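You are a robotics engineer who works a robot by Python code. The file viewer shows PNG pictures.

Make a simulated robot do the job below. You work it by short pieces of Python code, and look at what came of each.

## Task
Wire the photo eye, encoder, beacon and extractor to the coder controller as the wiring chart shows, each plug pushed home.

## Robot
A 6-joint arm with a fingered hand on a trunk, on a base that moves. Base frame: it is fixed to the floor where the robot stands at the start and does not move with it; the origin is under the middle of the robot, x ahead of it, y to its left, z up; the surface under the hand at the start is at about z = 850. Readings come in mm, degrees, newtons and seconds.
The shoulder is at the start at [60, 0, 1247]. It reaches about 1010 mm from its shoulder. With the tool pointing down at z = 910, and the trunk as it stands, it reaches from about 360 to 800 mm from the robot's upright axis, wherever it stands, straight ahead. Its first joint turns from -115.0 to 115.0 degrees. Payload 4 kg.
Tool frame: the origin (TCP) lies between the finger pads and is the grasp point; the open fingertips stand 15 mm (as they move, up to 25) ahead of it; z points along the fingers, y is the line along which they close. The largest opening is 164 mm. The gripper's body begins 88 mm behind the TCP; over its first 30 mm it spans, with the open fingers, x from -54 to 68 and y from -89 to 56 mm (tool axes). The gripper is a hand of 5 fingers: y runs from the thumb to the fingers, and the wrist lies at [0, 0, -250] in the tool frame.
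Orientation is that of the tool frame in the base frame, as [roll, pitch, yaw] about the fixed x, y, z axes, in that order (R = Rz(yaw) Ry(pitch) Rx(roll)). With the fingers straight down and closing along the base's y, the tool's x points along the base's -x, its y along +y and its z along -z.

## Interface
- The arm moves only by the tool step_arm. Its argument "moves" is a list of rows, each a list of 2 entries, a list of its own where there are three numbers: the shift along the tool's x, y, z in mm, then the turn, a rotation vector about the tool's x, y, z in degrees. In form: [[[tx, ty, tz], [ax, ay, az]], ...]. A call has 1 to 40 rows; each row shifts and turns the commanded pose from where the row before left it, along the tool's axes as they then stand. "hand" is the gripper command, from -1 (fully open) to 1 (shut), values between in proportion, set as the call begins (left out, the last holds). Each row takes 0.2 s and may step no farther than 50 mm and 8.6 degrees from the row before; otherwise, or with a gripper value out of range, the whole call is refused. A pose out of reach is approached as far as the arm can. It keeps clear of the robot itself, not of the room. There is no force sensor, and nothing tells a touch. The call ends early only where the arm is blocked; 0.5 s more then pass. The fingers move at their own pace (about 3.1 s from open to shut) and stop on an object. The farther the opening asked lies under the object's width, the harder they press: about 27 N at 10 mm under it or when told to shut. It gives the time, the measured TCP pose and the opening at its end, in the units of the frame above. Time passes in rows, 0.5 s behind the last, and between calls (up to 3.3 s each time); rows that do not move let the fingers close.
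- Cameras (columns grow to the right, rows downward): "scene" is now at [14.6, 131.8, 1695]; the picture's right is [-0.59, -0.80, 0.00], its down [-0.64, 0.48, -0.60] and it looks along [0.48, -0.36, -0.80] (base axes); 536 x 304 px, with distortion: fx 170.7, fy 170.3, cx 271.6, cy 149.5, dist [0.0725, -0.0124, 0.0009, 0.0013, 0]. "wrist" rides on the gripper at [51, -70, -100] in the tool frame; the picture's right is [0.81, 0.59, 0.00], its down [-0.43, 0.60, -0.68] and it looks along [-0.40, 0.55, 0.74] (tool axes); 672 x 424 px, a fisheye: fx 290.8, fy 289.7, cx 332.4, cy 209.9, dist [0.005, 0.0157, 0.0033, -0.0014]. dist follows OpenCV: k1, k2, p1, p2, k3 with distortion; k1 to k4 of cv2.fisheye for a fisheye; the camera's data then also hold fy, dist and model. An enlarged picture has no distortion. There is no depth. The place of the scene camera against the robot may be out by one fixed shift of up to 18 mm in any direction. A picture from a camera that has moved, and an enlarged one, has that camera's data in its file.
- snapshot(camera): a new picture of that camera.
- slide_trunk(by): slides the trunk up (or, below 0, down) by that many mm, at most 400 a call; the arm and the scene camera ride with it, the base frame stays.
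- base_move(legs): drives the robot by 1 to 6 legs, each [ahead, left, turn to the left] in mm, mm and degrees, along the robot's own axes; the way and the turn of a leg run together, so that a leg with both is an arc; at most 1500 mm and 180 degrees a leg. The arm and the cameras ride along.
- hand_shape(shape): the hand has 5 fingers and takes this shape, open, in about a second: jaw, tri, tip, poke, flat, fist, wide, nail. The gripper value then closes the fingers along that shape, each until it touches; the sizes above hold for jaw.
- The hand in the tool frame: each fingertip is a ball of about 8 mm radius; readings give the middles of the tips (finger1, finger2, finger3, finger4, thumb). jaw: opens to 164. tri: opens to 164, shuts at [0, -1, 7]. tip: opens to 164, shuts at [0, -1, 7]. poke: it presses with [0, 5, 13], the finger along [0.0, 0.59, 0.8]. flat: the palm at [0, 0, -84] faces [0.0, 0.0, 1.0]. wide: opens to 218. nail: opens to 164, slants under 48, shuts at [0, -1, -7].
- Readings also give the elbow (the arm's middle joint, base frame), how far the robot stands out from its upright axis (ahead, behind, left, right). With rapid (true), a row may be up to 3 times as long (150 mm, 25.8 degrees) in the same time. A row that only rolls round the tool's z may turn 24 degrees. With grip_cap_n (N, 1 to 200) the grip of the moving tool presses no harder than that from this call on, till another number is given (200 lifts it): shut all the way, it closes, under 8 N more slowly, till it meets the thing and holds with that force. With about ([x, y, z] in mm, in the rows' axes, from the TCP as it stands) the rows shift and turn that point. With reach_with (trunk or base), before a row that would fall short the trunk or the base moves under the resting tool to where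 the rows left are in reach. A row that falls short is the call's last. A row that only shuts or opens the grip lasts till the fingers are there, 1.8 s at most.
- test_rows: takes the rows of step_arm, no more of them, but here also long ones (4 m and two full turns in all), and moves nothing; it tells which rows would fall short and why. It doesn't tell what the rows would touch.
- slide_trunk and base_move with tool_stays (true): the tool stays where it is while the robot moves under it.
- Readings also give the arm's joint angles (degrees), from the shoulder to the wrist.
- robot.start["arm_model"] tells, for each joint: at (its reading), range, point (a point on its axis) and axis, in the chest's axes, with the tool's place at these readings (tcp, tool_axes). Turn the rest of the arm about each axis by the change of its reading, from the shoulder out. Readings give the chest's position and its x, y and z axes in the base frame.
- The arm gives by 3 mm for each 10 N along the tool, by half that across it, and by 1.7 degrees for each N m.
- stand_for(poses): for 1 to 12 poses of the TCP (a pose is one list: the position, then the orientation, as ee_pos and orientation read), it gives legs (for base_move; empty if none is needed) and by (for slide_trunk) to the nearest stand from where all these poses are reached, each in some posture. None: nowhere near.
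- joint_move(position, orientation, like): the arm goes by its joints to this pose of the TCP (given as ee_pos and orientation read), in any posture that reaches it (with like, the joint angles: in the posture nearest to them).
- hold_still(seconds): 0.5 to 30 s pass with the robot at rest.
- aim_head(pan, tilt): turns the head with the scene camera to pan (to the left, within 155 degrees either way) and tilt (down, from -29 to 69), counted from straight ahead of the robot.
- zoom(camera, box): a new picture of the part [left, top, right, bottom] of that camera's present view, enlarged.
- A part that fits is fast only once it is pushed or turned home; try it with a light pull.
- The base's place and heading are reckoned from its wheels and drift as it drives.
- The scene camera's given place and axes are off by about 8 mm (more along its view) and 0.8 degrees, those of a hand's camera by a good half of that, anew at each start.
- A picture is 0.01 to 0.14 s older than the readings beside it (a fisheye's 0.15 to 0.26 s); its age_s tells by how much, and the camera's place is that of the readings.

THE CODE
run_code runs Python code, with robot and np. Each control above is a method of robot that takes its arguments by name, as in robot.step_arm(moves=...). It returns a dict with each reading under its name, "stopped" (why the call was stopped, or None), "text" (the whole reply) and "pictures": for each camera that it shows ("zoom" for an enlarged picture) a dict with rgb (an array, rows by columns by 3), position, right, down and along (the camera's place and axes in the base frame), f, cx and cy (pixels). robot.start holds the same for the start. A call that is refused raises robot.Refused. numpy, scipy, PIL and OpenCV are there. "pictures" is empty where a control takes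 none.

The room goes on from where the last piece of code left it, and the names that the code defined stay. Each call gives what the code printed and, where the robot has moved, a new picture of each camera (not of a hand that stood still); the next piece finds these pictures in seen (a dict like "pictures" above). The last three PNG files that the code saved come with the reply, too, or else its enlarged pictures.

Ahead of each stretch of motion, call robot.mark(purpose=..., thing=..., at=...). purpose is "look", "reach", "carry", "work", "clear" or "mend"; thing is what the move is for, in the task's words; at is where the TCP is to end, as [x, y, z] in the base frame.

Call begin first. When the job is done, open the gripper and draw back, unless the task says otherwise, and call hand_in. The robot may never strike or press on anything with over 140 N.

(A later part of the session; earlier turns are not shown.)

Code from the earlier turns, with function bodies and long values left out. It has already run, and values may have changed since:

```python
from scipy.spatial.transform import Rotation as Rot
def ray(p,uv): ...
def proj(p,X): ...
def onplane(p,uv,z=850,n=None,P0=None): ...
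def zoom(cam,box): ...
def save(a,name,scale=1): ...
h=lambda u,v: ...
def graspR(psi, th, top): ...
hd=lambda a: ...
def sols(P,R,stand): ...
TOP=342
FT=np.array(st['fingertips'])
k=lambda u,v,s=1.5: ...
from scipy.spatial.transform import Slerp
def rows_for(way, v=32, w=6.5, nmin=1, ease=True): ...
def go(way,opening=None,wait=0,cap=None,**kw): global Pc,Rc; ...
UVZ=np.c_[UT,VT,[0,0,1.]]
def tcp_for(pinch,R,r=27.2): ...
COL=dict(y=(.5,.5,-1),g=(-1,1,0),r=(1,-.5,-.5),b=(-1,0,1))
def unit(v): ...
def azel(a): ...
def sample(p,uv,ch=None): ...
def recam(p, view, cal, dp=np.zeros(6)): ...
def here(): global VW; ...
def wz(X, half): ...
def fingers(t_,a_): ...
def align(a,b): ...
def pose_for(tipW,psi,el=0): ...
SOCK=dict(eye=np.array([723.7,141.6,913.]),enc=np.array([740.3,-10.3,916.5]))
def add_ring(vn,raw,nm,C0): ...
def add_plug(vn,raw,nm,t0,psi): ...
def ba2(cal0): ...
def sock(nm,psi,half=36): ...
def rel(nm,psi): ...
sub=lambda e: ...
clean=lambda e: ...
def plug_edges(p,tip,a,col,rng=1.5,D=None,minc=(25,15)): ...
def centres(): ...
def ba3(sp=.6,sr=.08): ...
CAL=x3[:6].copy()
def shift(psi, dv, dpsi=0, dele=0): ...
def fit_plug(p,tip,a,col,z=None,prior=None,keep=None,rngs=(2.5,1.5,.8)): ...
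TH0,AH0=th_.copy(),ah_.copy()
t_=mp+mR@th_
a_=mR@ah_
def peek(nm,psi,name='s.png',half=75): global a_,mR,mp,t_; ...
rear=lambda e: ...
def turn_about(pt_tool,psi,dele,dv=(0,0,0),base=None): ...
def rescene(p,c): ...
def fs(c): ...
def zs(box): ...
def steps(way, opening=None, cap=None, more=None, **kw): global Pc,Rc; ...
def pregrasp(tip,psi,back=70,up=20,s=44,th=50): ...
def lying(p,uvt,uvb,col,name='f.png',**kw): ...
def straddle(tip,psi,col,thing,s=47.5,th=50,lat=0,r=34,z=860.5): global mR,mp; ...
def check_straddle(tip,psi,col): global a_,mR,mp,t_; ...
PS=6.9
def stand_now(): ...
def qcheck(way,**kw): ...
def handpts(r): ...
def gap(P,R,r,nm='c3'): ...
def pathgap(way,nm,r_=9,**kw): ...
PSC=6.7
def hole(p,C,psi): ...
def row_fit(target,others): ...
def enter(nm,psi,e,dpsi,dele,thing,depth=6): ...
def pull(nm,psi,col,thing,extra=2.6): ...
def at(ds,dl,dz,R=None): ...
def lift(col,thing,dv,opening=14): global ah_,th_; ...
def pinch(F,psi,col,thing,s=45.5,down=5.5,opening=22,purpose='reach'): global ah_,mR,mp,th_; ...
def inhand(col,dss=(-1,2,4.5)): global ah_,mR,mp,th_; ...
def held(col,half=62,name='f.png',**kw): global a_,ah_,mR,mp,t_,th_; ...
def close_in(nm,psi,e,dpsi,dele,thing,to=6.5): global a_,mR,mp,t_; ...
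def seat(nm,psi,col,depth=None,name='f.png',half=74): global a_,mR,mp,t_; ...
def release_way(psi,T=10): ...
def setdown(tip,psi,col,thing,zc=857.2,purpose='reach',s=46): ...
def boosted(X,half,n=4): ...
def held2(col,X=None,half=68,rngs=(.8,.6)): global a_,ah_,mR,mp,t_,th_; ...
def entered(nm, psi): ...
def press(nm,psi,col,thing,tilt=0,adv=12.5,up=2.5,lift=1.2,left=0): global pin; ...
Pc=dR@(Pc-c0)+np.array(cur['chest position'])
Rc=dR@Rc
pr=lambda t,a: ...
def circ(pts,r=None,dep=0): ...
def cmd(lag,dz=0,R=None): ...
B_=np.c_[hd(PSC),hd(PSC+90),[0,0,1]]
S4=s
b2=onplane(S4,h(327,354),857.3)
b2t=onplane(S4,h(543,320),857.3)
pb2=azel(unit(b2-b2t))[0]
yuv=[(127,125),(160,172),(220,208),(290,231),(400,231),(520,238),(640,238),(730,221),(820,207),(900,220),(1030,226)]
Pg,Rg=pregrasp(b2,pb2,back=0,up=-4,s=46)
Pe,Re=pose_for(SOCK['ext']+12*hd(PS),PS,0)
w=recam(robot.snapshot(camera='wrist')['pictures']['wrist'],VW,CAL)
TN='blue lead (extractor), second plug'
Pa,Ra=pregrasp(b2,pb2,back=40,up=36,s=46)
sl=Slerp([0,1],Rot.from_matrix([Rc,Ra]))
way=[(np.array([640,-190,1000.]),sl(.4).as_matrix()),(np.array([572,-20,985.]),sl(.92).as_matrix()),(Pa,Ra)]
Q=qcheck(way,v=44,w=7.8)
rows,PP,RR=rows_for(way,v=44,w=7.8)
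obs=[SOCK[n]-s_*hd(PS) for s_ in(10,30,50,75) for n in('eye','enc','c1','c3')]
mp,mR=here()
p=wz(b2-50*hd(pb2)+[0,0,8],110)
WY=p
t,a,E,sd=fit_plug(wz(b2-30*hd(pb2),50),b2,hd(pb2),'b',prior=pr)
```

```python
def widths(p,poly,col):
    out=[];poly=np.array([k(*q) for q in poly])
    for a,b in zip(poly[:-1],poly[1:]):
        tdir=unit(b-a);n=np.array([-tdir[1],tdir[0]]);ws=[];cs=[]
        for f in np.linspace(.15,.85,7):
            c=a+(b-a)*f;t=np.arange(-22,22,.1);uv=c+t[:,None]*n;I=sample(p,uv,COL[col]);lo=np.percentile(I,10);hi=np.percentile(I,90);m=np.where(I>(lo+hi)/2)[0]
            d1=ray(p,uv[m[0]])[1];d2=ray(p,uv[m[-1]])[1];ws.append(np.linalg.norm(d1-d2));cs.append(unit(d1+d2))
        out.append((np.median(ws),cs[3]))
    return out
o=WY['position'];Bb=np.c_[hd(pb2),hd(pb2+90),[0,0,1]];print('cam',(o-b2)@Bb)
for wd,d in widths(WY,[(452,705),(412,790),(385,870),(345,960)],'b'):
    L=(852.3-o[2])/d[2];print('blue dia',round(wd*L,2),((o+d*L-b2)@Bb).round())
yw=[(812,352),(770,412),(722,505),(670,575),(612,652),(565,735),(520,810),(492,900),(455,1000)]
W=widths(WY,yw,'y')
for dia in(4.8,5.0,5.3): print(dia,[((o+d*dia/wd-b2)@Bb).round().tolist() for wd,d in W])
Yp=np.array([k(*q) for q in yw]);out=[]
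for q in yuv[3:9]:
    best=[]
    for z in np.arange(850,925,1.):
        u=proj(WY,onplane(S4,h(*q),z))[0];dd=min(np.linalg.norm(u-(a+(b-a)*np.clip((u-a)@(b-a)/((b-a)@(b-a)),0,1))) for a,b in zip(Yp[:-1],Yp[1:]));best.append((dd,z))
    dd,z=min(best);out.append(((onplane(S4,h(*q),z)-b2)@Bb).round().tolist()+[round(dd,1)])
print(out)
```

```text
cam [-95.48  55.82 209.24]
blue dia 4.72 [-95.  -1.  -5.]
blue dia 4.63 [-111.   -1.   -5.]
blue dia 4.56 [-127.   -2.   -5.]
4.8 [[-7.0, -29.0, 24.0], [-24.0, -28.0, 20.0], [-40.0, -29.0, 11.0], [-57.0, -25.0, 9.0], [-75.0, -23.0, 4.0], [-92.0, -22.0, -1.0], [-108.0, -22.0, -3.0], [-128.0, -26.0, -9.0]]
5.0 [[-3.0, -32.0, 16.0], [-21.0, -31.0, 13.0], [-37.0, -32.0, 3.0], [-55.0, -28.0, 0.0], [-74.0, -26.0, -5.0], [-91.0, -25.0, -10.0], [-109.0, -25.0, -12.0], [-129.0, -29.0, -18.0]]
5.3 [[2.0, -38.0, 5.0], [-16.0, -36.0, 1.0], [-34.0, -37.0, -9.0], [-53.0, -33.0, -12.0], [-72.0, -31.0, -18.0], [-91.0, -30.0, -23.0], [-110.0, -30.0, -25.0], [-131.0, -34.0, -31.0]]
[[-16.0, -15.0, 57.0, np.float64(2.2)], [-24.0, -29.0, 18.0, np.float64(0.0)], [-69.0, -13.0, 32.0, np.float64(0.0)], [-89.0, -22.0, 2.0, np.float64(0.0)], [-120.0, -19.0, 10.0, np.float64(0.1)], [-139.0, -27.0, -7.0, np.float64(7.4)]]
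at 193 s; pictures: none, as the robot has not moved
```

```python
tip=np.array([604.1,120.9,857.3]);psi=63.3;Bb=np.c_[hd(psi),hd(psi+90),[0,0,1]]
print((mp-Pc)@Bb)
Rg=graspR(psi,50,TOP);err=(mp-Pc)*.6+[0,0,-.6];Pg=tcp_for(np.array([tip[0],tip[1],857.2])-46*hd(psi),Rg,r=34)-err
way=[(Pg+Bb@np.array(a,float),Rg) for a in[(-18,6,46),(-7,10,28),(-2,9.5,17),(0,5,11),(0,.5,6),(0,0,0)]]
robot.mark(purpose='reach',thing=TN,at=Pg.tolist());steps(way)
D,F=check_straddle(tip,psi,'b');F=fingers(t_,hd(azel(a_)[0]));m=(F[2]+F[3])/2;u=(FT@UVZ)[2:4,0].mean();print('pair',m,'u',u.round(1),'z',(t_[2]+m[2]).round(1));print(F)
p=wz(b2-45*hd(pb2)-12*hd(pb2+90)+[0,0,8],105);save(p,'s.png',1.5)
```

```text
[ 1.32  2.83 -0.6 ]
rows 6 t 194.8 err [ 0.07  2.26 -0.13] [-0.1   0.    0.03] open 50.6 q [-27.0, 56.4, 0.0, 102.7, -52.6, -34.8, 129.6]
fit [603.81 120.14 856.43] [62.81 -2.5 ] 77 0.074
[[ 33.68  -0.1    5.7 ]
 [  9.25  30.76   6.4 ]
 [-24.04  19.63   6.5 ]
 [-26.49 -20.07   6.8 ]
 [ 10.82 -32.65   7.  ]] 
pair along,left,up [-42.1  -20.13   2.5 ] [-43.73  19.55   0.32]
pair [-42.81  -0.29   3.28] u -25.3 z 859.7
[[ -5.53  -0.03  48.94]
 [-20.46 -31.05  29.85]
 [-41.96 -20.13   4.33]
 [-43.67  19.55   2.23]
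 [-19.57  32.38  30.61]]
at 195 s; pictures: scene, wrist, f.png, s.png
```

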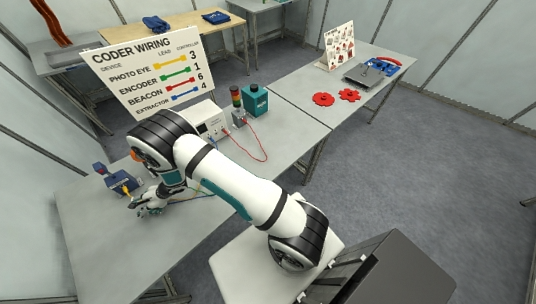

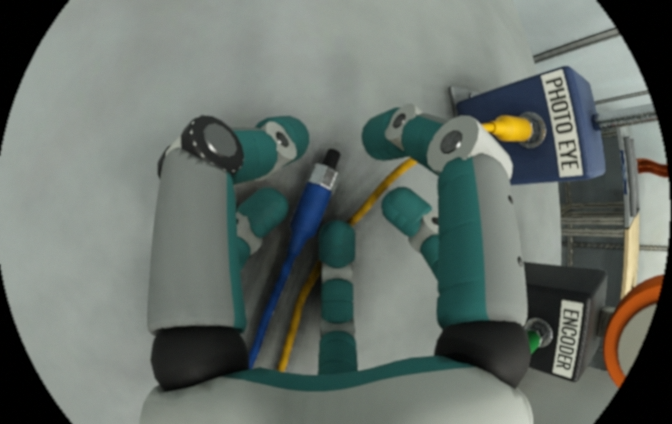

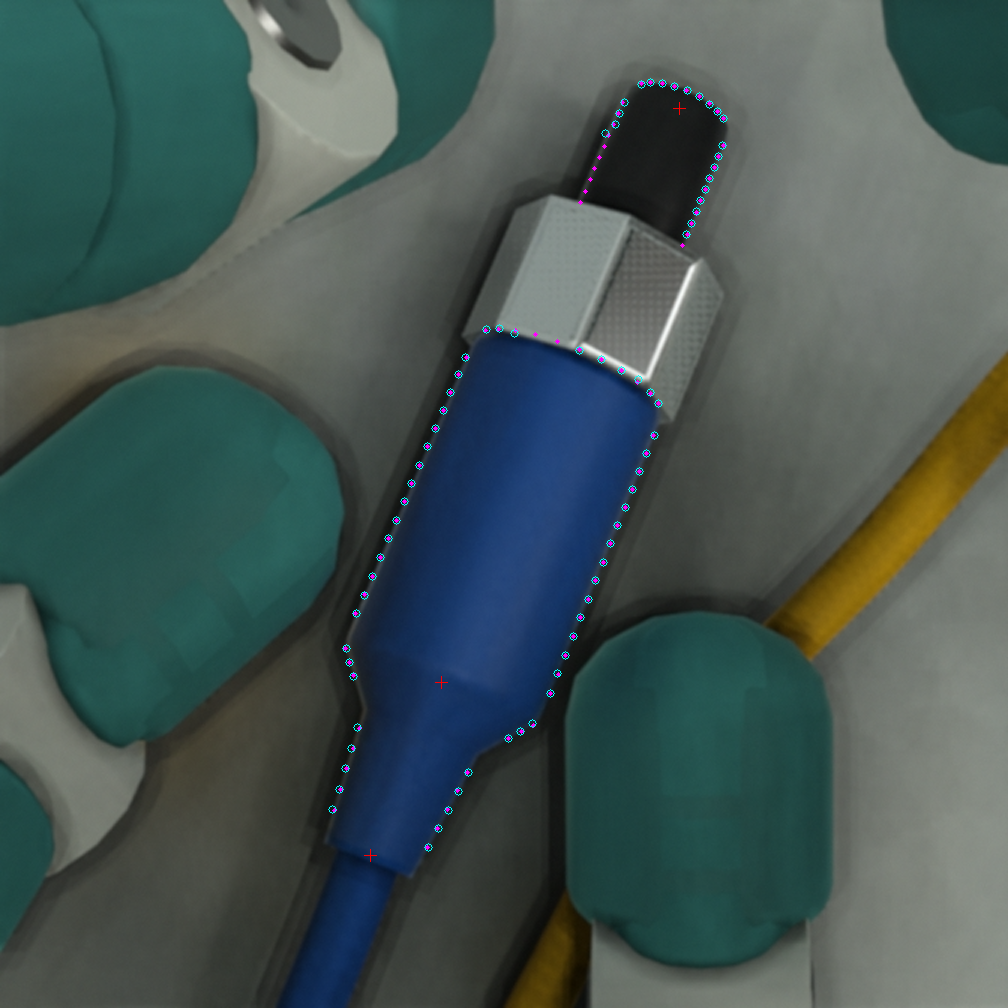

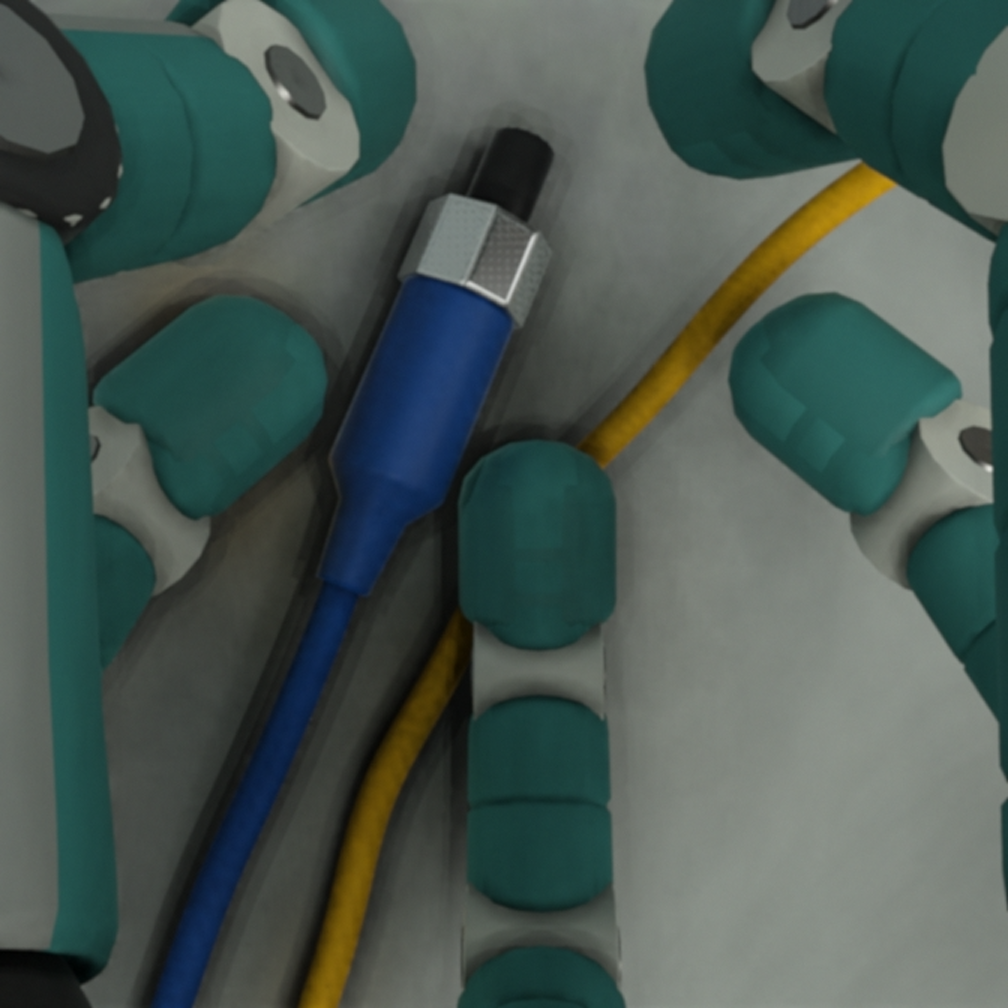

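```python
o=p['position'];print('cam',(o-tip)@Bb)
W=widths(p,[(870,183),(790,243),(720,312),(660,390),(605,445)],'y')+widths(p,[(452,650),(420,710),(385,780),(355,870),(325,990)],'y')
Wb=widths(p,[(335,620),(290,725),(240,840),(190,960)],'b');print([round(wd*(852.3-o[2])/d[2],2) for wd,d in Wb])
dia=np.mean([wd*(852.3-o[2])/d[2] for wd,d in Wb])
print([((o+d*dia/wd-tip)@Bb).round(1).tolist() for wd,d in W])
print([((onplane(p,k(*q),852.3)-tip)@Bb).round(1).tolist() for q in[(660,390),(597,455),(458,635),(420,710),(385,780)]])
```

```text
cam [-65.17  52.83 144.78]
[np.float64(4.55), np.float64(4.57), np.float64(4.62)]
[[4.5, -34.6, 19.1], [-3.9, -34.6, 8.0], [-15.3, -33.4, 1.0], [-25.7, -32.6, -6.0], [-69.4, -20.2, -6.9], [-78.3, -17.5, -4.3], [-89.2, -18.6, -7.1], [-101.6, -19.2, -4.2]]
[[-20.5, -34.9, -5.0], [-33.1, -29.2, -5.0], [-63.0, -19.5, -5.0], [-73.6, -18.5, -5.0], [-83.2, -17.6, -5.0]]
at 195 s; pictures: none, as the robot has not moved
```

```python
way=[(Pc+Bb@np.array(a,float),Rc) for a in[(-1.2,4,0),(-2.4,9,0),(-3,12.5,0)]]
robot.mark(purpose='reach',thing=TN,at=way[-1][0].tolist());steps(way)
mp,mR=here();p=wz(tip+8*hd(psi+90)-35*hd(psi),70);best=None
for dl,dp in[(8,0),(7,-3),(5,-6),(9,3),(4,0)]:
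    t,a,E,sd=fit_plug(p,tip+dl*hd(psi+90),hd(psi+dp),'b',prior=lambda t,a:[a[2]*300])
    if best is None or len(E)>best[2]: best=(t,a,len(E))
tip2=best[0].copy();psi2=azel(best[1])[0]
D,F=check_straddle(tip2,psi2,'b');F=fingers(t_,hd(azel(a_)[0]));m=(F[2]+F[3])/2;u=(FT@UVZ)[2:4,0].mean();print('pair',m,'u',u.round(1),'z',(t_[2]+m[2]).round(1));print(F)
p=wz(tip2-45*hd(psi)-12*hd(psi+90)+[0,0,8],105);save(p,'s.png',1.5)
```

```text
rows 3 t 195.9 err [2.29 1.42 0.77] [-0.2  -0.44  0.07] open 51.0 q [-27.8, 55.7, 0.0, 104.4, -50.2, -35.3, 127.3]
Traceback (most recent call last):
  File "code37", line 12, in fit_plug
    s=least_squares(f,x,loss='cauchy',f_scale=2);x=s.x
  File "code37", line 8, in f
    r=plug_res(p,E,x[:3],dirv(*x[3:]))/.06
      ~~~~~~~~^^^^^^^^^^^^^^^^^^^^^^^^
  File "code17", line 47, in plug_res
    X,_=plug_pts(o,tip,a,D,[e[0] for e in E]);u=proj(p,X);sc=p['f']/((tip-o)@p['along'])
                                                ~~~~^^^^^
  File "code4", line 18, in proj
    c=(X-np.array(p['position']))@np.linalg.inv(axes(p)).T
       ~^~~~~~~~~~~~~~~~~~~~~~~~
ValueError: operands could not be broadcast together with shapes (1,0) (3,)
at 196 s; pictures: scene, wrist, 679_zoom.png
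```

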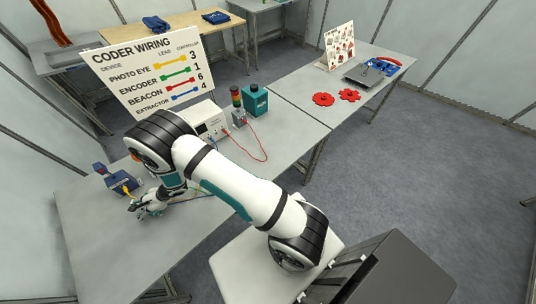

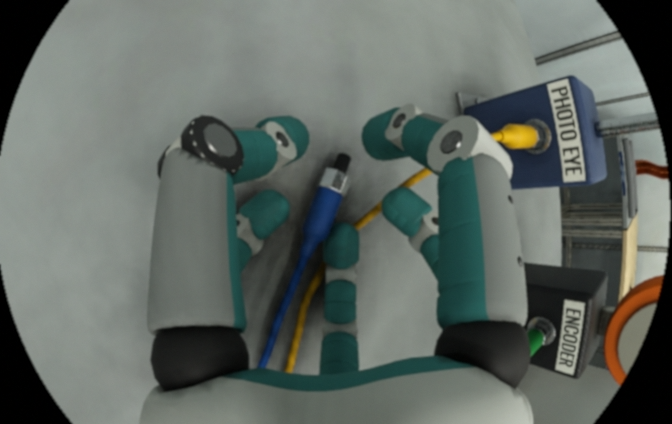

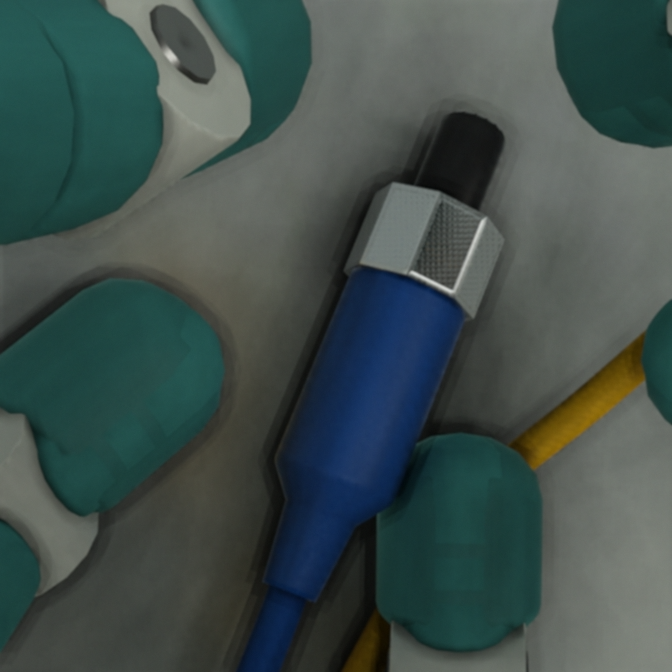

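```python
tip2,psi2=lying(p,(474*1.5,122*1.5),(291*1.5,592*1.5),'b')
D,F=check_straddle(tip2,psi2,'b');F=fingers(t_,hd(azel(a_)[0]));m=(F[2]+F[3])/2;u=(FT@UVZ)[2:4,0].mean();print('pair',m,'u',u.round(1),'z',(t_[2]+m[2]).round(1));print(F)
B2=np.c_[hd(psi2),hd(psi2+90),[0,0,1]]
print([((onplane(p,q,852.3)-tip2)@B2).round(1).tolist() for q in[(640,352),(580,402),(525,455),(378,635),(358,670)]])
print((mp-Pc)@B2)
p=wz(tip2-45*hd(psi)-12*hd(psi+90)+[0,0,8],105);save(p,'s.png',1.5)
```

```text
clicks [601.07 120.74 856.5 ] 64.60401844055086 63.21551145202238
fit [600.63 119.91 857.6 ] [63.26 -1.66] 74 0.082
fit [600.66 119.92 857.56] [63.21 -1.73] 76 0.084
[[ 33.68  -0.1    5.7 ]
 [  9.25  30.76   6.4 ]
 [-25.8   22.11   6.7 ]
 [-28.23 -18.95   6.4 ]
 [ 10.82 -32.65   7.  ]] 
pair along,left,up [-44.39 -15.42   1.57] [-46.31  25.62  -0.5 ]
pair [-45.31   5.1    1.9 ] u -27.0 z 859.5
[[ -6.93   7.34  48.89]
 [-21.97 -23.74  30.  ]
 [-44.33 -15.42   2.91]
 [-46.3   25.62   0.89]
 [-20.78  39.68  30.28]]
[[-13.1, -38.4, -5.3], [-23.7, -32.1, -5.3], [-33.8, -27.0, -5.3], [-62.9, -16.5, -5.3], [-67.8, -15.7, -5.3]]
[ 2.1  -1.18  0.61]
at 196 s; pictures: f.png, s.png
```

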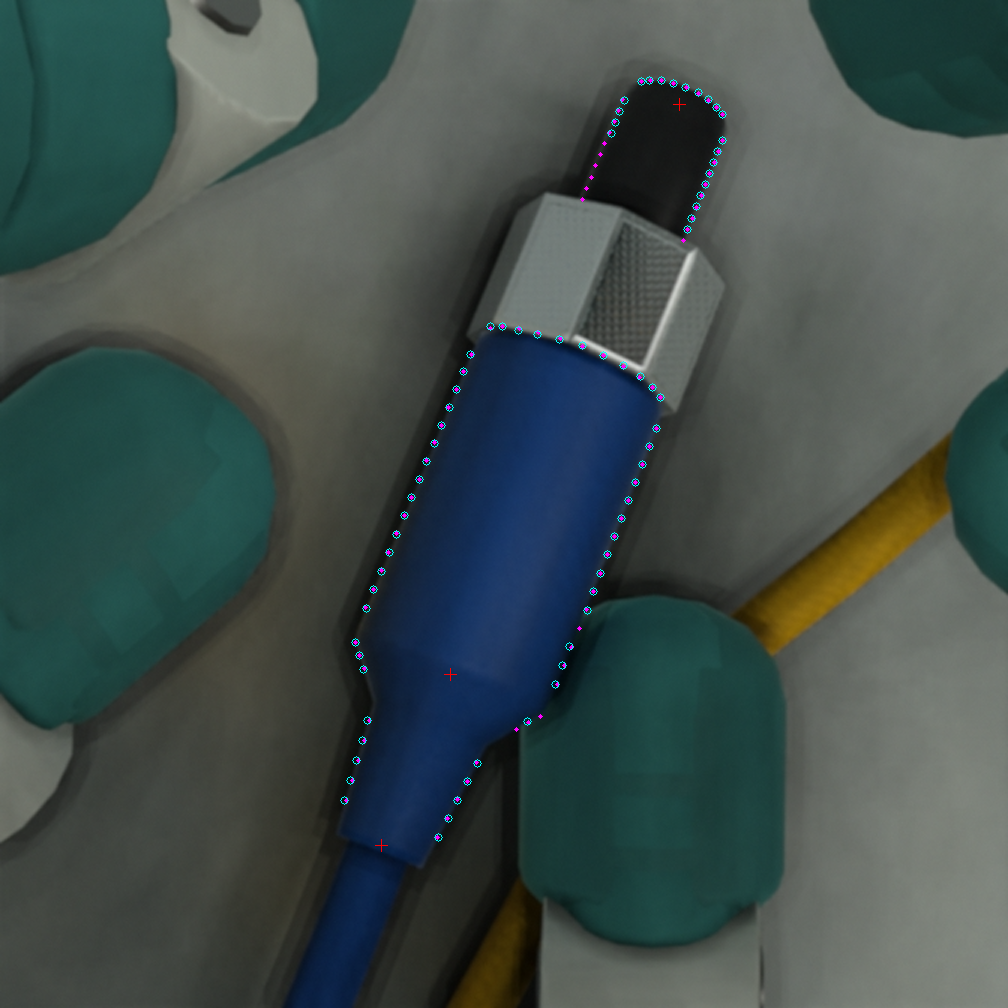

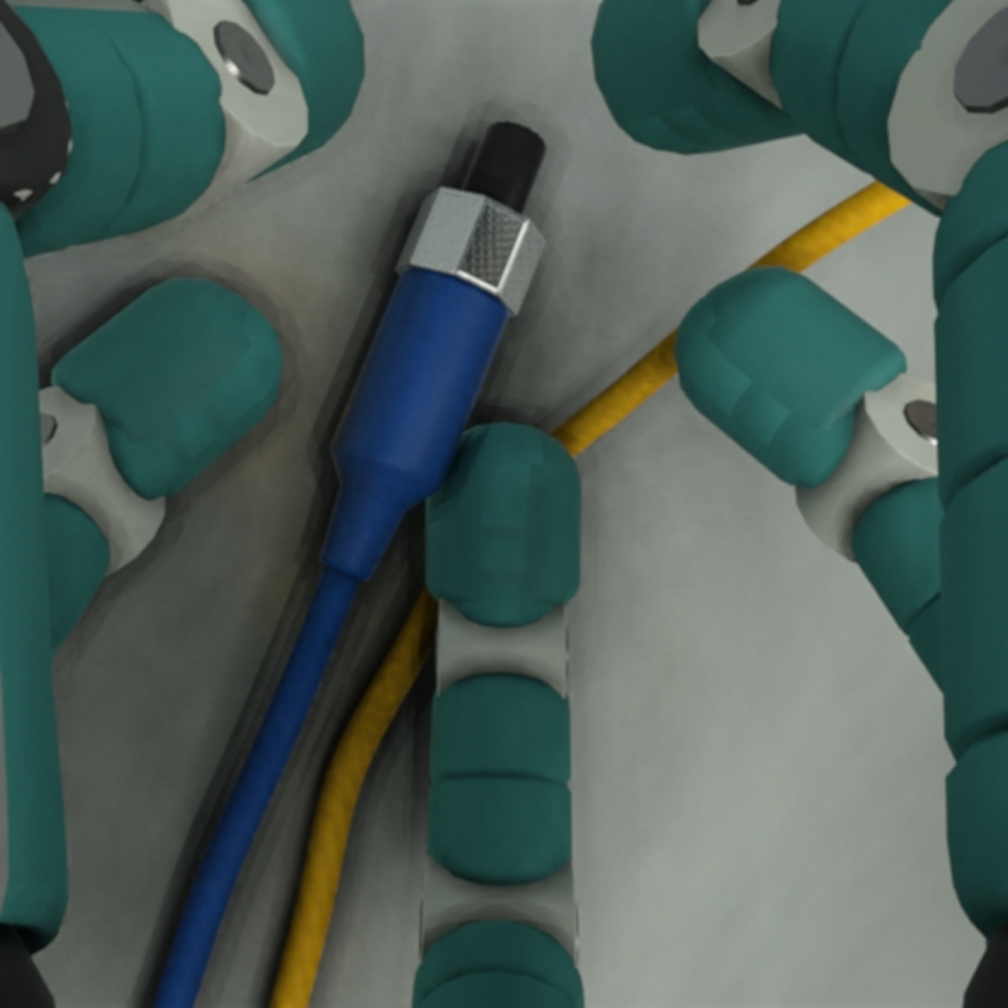

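```python
psi=psi2;p=pinch(F,psi,'b',TN,opening=19)
th_,ah_=TH0+1.5*AH0,AH0.copy();p=held('b',half=68)
p=wz(t_-45*a_-12*hd(psi+90),120);save(p,'s.png',1.5)
```

```text
[ 3.79 -2.12 -5.5 ]
rows 4 t 197.2 err [-0.6   0.94 -1.93] [-0.11  0.13  0.  ] open 21.1 q [-27.3, 56.8, 0.0, 103.7, -50.7, -35.7, 127.7]
[[ 10.55  -1.41   1.4 ]
 [  2.59   7.89   2.2 ]
 [ -8.41  12.62   3.5 ]
 [ -9.39 -12.83   3.7 ]
 [  3.53 -10.53   3.2 ]]
rows 2 t 198.1 err [ 0.8   0.04 -2.13] [-0.11  0.13 -0.1 ] open 19.4 q [-27.3, 56.4, 0.0, 103.9, -51.0, -35.6, 128.0]
[[ 10.02  -0.11   1.5 ]
 [  1.57   6.82   1.2 ]
 [ -7.47  11.98   4.2 ]
 [ -8.47 -15.37   4.4 ]
 [  2.6   -7.67   0.8 ]]
tip [600.11 123.9  873.05] azel [61.4   7.42] 14 0.156 | in hand [19.68  1.13 33.1 ] [0.74 0.03 0.67] 42.5
[[-28.48   0.24  16.79]
 [-34.69  -6.87  11.27]
 [-39.16 -12.13   2.93]
 [-40.65  15.18   2.24]
 [-34.67   7.63  12.33]]
at 198 s; pictures: scene, wrist, f.png, s.png
```

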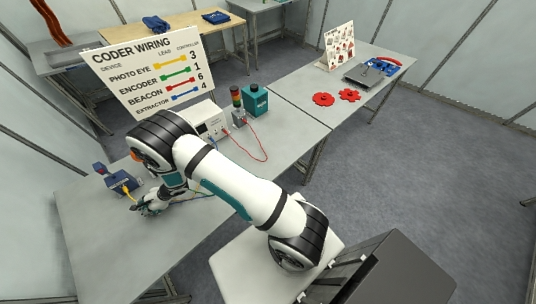

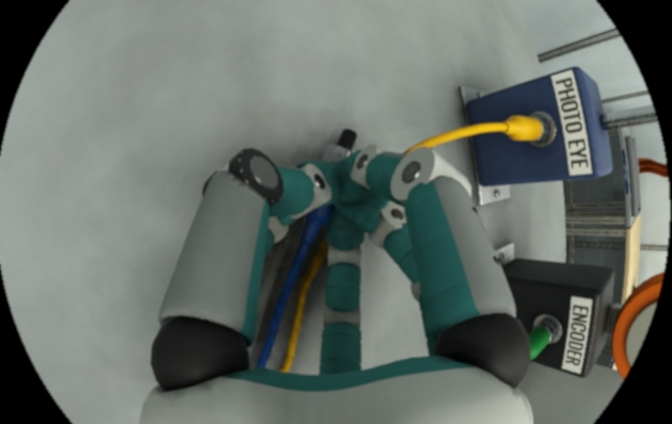

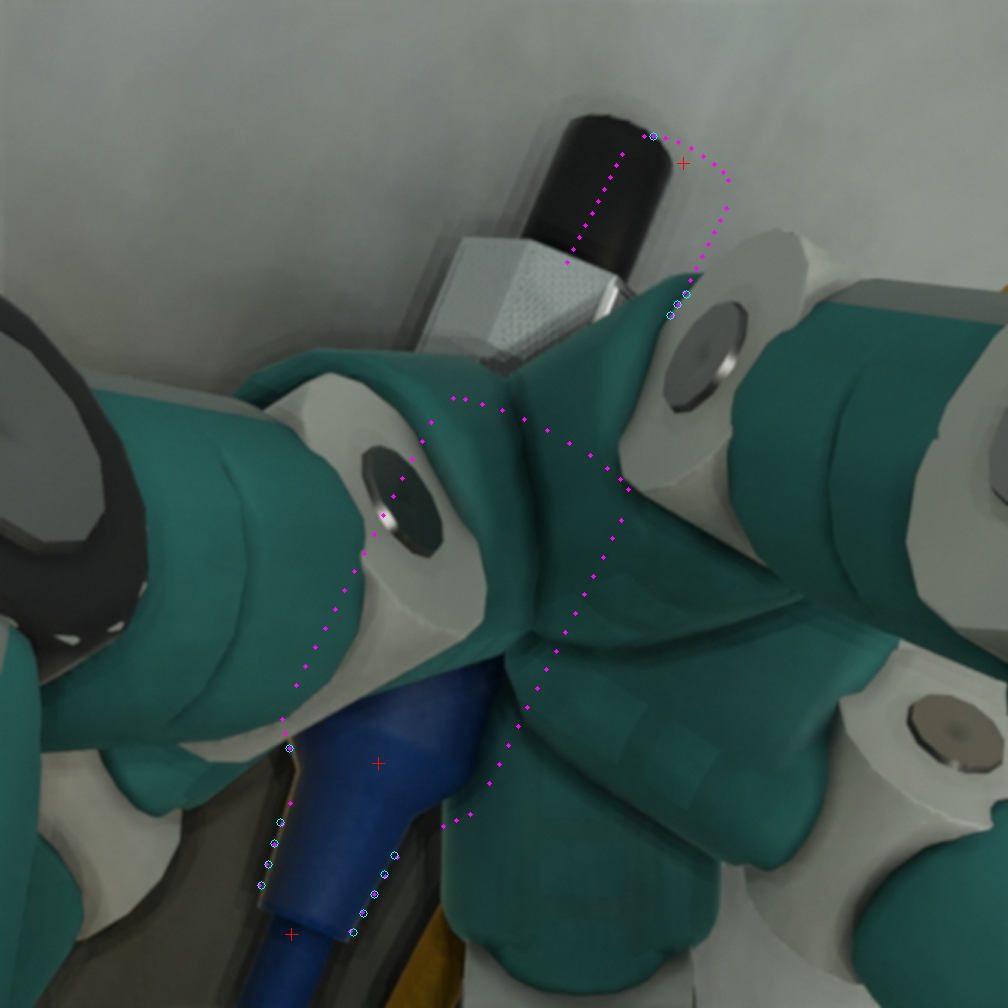

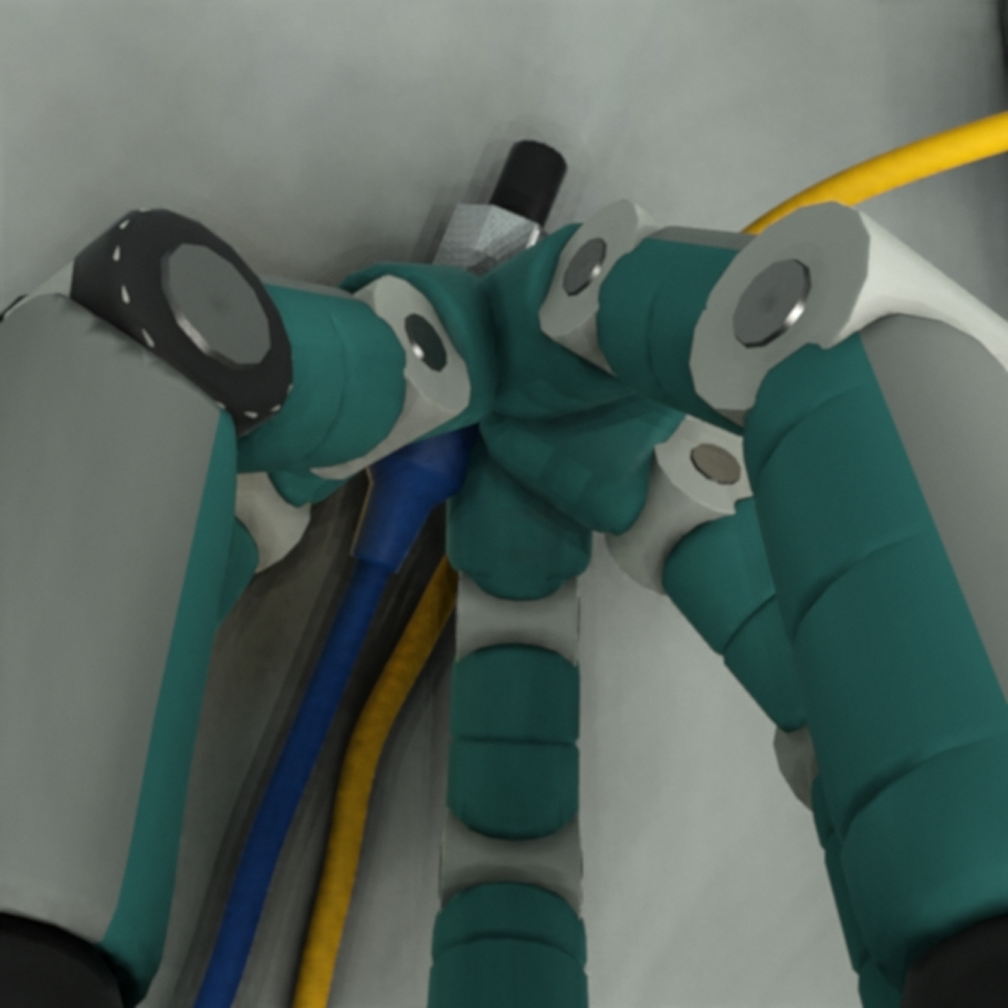

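```python
def refit(col,cands,half=68):
    global th_,ah_,mp,mR
    mp,mR=here();best=None;p=wz(mp+mR@(UVZ@np.array([-4,-1,14.])),half)
    for tu,au in cands:
        try: t,a,E,sd=fit_plug(p,mp+mR@(UVZ@np.array(tu,float)),mR@unit(UVZ@np.array(au,float)),col)
        except Exception: continue
        if best is None or len(E)>best[2]: best=(t,a,len(E))
    th_,ah_=mR.T@(best[0]-mp),mR.T@best[1]
    return held(col,half=68,rngs=(1.2,.8))
CANDS=[((u,v,z),(.64,dv,.77)) for u,z in[(13,40),(16,38),(17,35),(15,41)] for v,dv in[(0,0),(-2.5,-.02),(-1,0)]]
p=refit('b',CANDS)
```

```text
tip [598.05 126.48 867.9 ] azel [62.65 -2.38] 38 0.028 | in hand [16.62 -1.87 37.47] [0.61 0.01 0.79] 52.3
[[-32.46  -2.12  16.79]
 [-37.8   -9.11  10.29]
 [-40.9  -14.3    1.3 ]
 [-41.65  13.04   0.4 ]
 [-37.64   5.39  11.35]]
at 198 s; pictures: f.png
```

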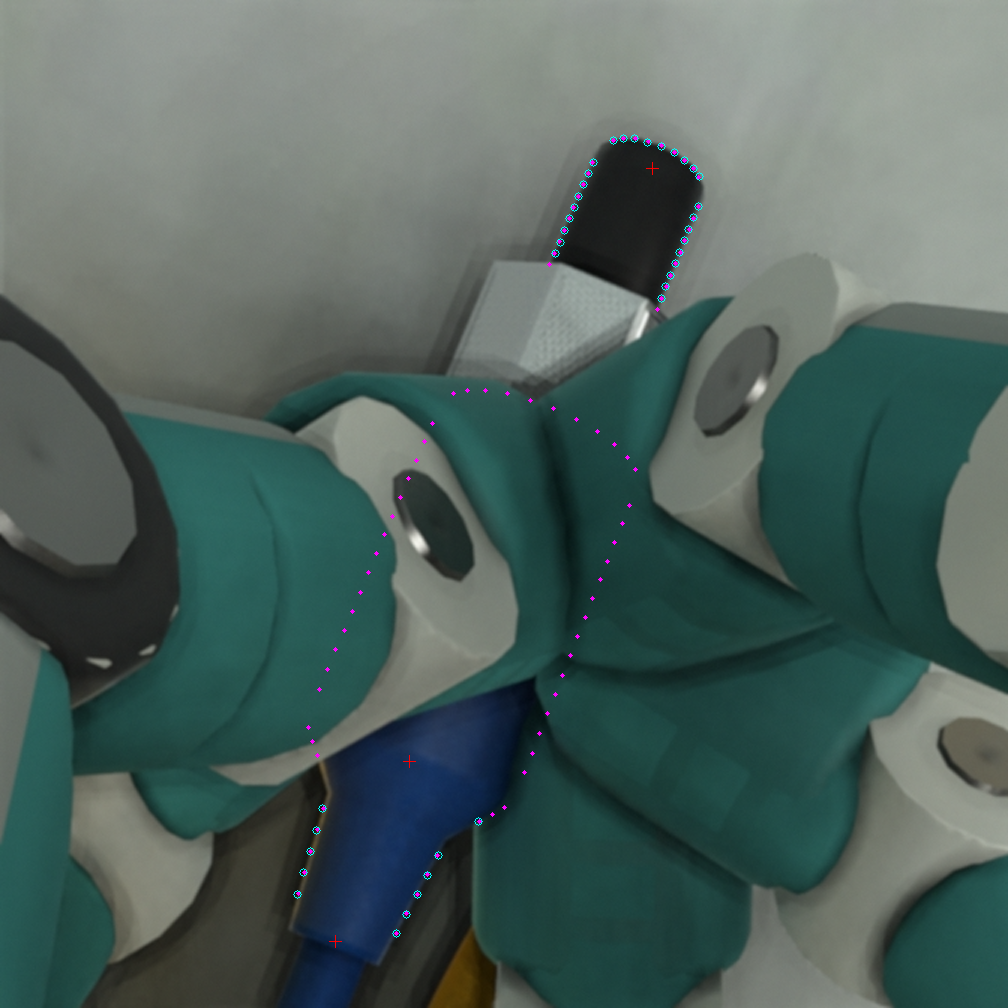

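```python
TN='blue lead, second plug to the extractor'
way=[pose_for([578,126,892],61,-1),pose_for([535,78,960],54,0),pose_for([545,10,1075],42,0)]
Q=qcheck(way,v=28,w=6);print(Q[-1],len(Q))
robot.mark(purpose='carry',thing=TN,at=way[-1][0].tolist())
go(way,v=28,w=6);print(FT@UVZ)
p=held('b',half=68,rngs=(1.5,.8))
s=zs([110,130,270,235]);save(s,'s.png',2)
```

```text
q min [-30.  14. 106. -49. -40. 118.] max [-26.  55. 138. -30. -27. 127.] step [1. 5. 5. 5. 3. 2.]
[-25.8   14.37   0.   138.34 -30.52 -27.   125.15] 12
rows 12 t 201.0 err [-0.78  2.23 -0.18] [ 0.15  0.02 -0.09] open 18.6 q [-26.4, 14.4, 0.0, 138.4, -29.3, -27.1, 124.6]
[[  9.74  -0.2    1.7 ]
 [  1.57   6.82   1.2 ]
 [ -7.47  11.98   4.2 ]
 [ -7.09 -13.77   3.4 ]
 [  2.79  -7.61   1.4 ]]
tip [ 544.16   13.04 1074.1 ] azel [43.49  3.46] 39 0.058 | in hand [17.17 -2.   38.06] [ 0.66 -0.02  0.75] 48.9
[[-32.3   -1.31  18.31]
 [-38.16  -8.23  12.47]
 [-41.93 -13.32   3.68]
 [-41.87  12.43   4.53]
 [-36.98   6.18  13.28]]
at 201 s; pictures: scene, wrist, f.png, s.png
```

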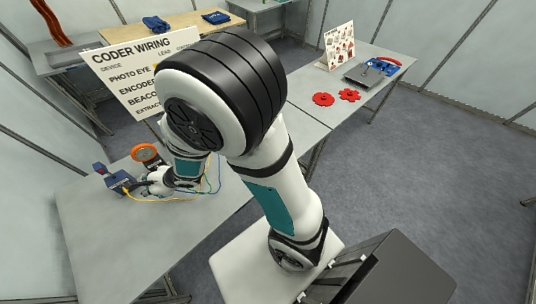

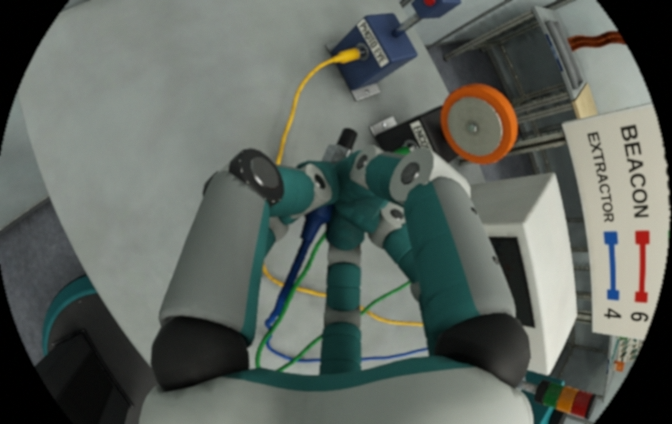

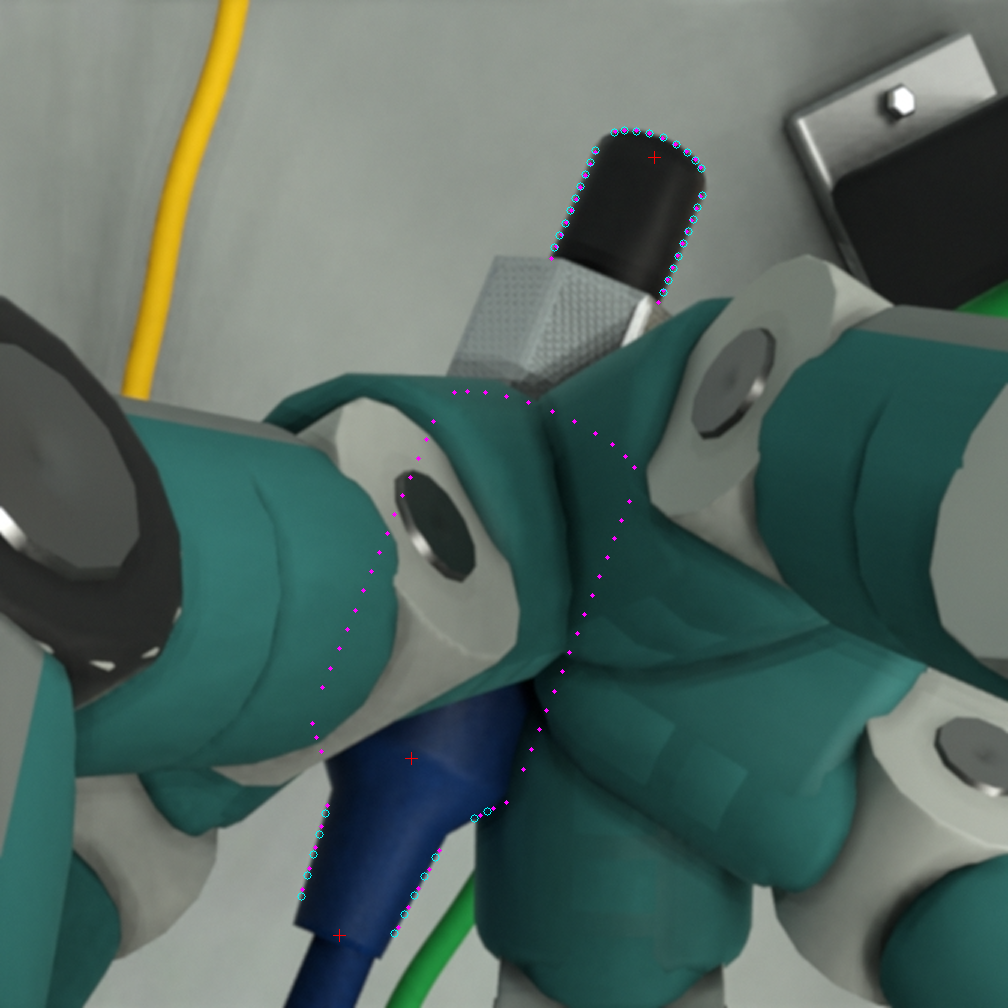

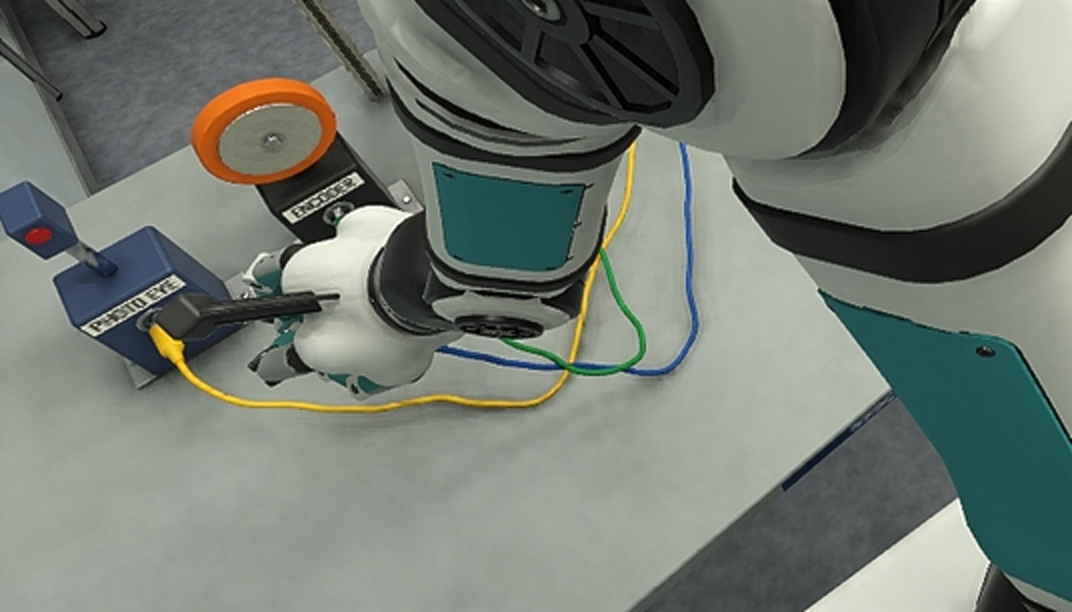

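```python
S6=zs([185,170,235,205]);save(S6,'s.png',2)
W6=recam(zoom('wrist',[230,230,440,400]),VW,CAL);save(W6,'f.png',1.5)
```

```text
at 201 s; pictures: s.png, f.png
```

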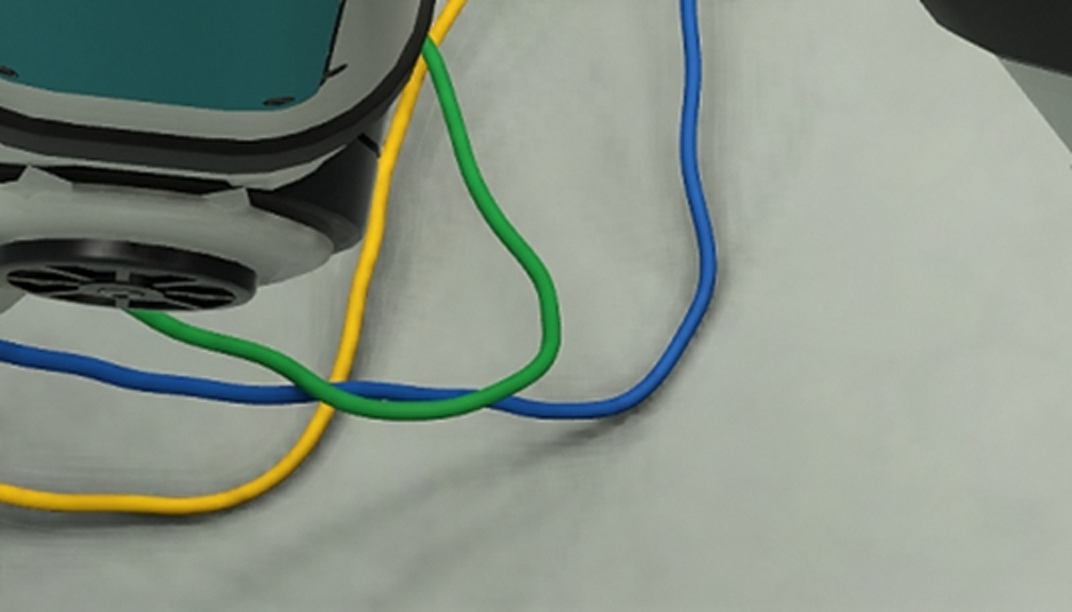

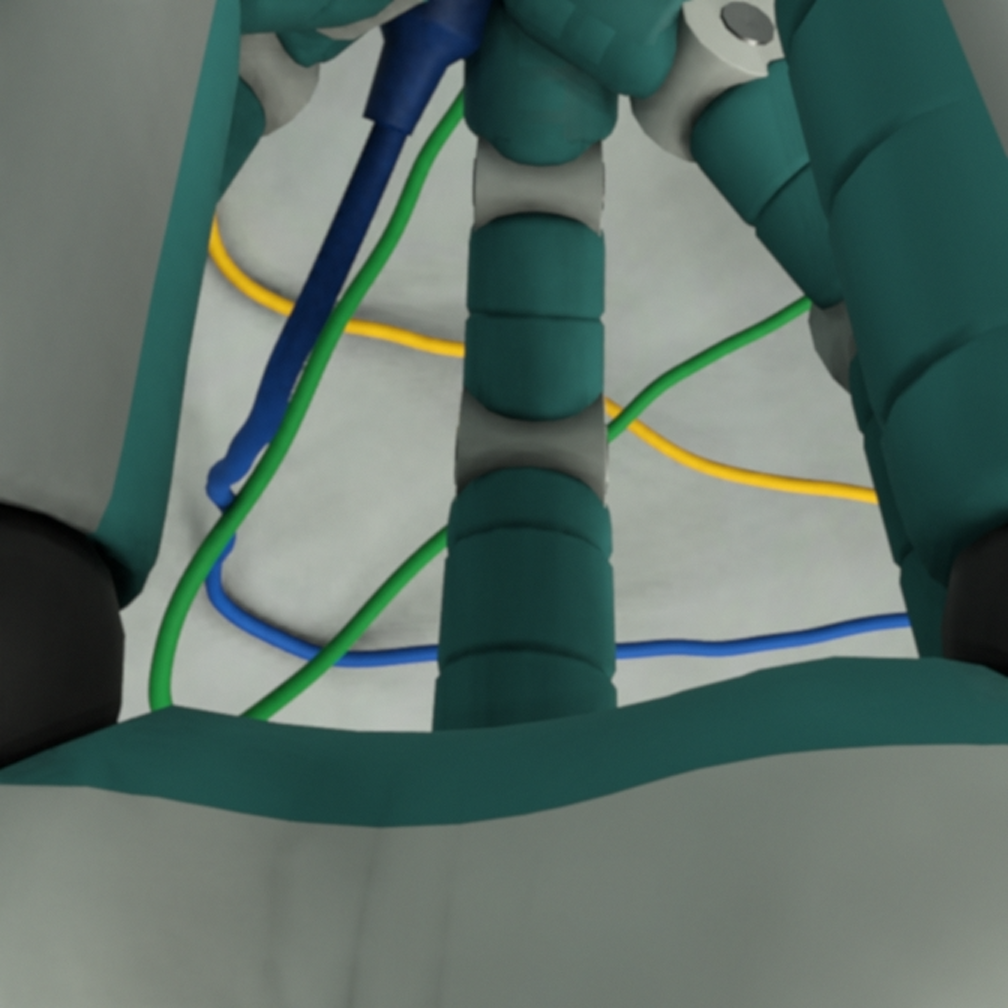

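```python
def curve3(pa,uva,pb,uvb):
    out=[];Yp=np.array(uvb)
    for q in uva:
        best=[]
        for z in np.arange(850,1090,1.):
            u=proj(pb,onplane(pa,q,z))[0];dd=min(np.linalg.norm(u-(a+(b-a)*np.clip((u-a)@(b-a)/((b-a)@(b-a)),0,1))) for a,b in zip(Yp[:-1],Yp[1:]));best.append((dd,z))
        dd,z=min(best);out.append(onplane(pa,q,z).round().tolist()+[round(float(dd),1)])
    return out
gs=[h(*q) for q in[(140,315),(250,350),(310,385),(410,411),(500,390),(550,330),(500,225),(450,120)]]
gw=[k(*q) for q in[(460,105),(400,225),(340,320),(280,445),(232,515),(180,605),(158,690),(175,740),(220,745),(260,710),(340,645),(445,535),(610,432),(680,372),(805,302)]]
for x in curve3(S6,gs,W6,gw): print('g',x)
bs=[h(*q) for q in[(5,352),(130,378),(270,396),(370,390),(480,398),(600,408),(670,360),(707,270),(690,150),(690,10)]]
bw=[k(*q) for q in[(385,135),(320,290),(275,400),(218,475),(230,530),(213,590),(260,635),(340,658),(620,650),(780,640),(905,620)]]
for x in curve3(S6,bs,W6,bw): print('b',x)
print(W6['position'],t_-62*a_)
```

```text
g [516.0, -89.0, 949.0, 0.3]
g [489.0, -109.0, 951.0, 0.3]
g [468.0, -118.0, 956.0, 0.2]
g [459.0, -134.0, 934.0, 2.2]
g [447.0, -156.0, 940.0, 0.0]
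g [463.0, -173.0, 925.0, 0.3]
g [507.0, -175.0, 913.0, 0.1]
g [552.0, -177.0, 905.0, 0.2]
b [471.0, -72.0, 1031.0, 0.1]
b [471.0, -87.0, 995.0, 2.8]
b [476.0, -108.0, 947.0, 0.9]
b [496.0, -125.0, 891.0, 0.2]
b [480.0, -148.0, 883.0, 0.2]
b [475.0, -173.0, 850.0, 0.5]
b [477.0, -196.0, 850.0, 0.1]
b [495.0, -218.0, 853.0, 0.5]
b [524.0, -231.0, 870.0, 0.7]
b [561.0, -252.0, 880.0, 0.3]
[ 452.11   -2.79 1201.16] [ 499.26  -29.56 1070.36]
at 201 s; pictures: none, as the robot has not moved
```

```python
th_=UVZ@np.array([16.8,-1.9,37.9]);ah_=unit(UVZ@np.array([.63,0,.775]))
way=[pose_for([505,5,1048],24,0),pose_for([462,-5,1015],6,0)]
Q=qcheck(way,v=28,w=6.5);print(Q[-1],len(Q))
rows,PP,RR=rows_for(way,v=28,w=6.5);tr=robot.test_rows(moves=rows)['text'];print(tr[:200])
if tr.startswith('every row'):
    robot.mark(purpose='carry',thing=TN,at=way[-1][0].tolist())
    go(way,v=28,w=6.5);print(FT@UVZ)
    mp,mR=here()
    s=zs([130,140,290,245]);save(s,'s.png',2)
```

```text
q min [-58.  14. 139. -23. -42.  88.] max [-28.  22. 143.  66. -27. 121.] step [ 5.  2.  2. 19.  4. 10.]
[-58.14  21.94   0.   141.37  65.71 -42.12  88.27] 8
every row is in reach
fingertips at the last pose, as now bent (base frame): [[430.0, -9.0, 1030.0], [425.0, -17.0, 1025.0], [422.0, -21.0, 1016.0], [419.0, 4.0, 1016.0], [424.0, -2.0, 1024.0]]
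rows 8 t 203.7 err [ 1.09  0.97 -0.97] [ 0.   -0.15  0.22] open 18.5 q [-58.2, 21.9, 0.0, 141.8, 64.9, -42.5, 89.1]
[[  9.74  -0.2    1.7 ]
 [  1.57   6.82   1.2 ]
 [ -7.47  11.98   4.2 ]
 [ -7.09 -13.77   3.4 ]
 [  2.79  -7.61   1.4 ]]
at 204 s; pictures: scene, wrist, s.png
```

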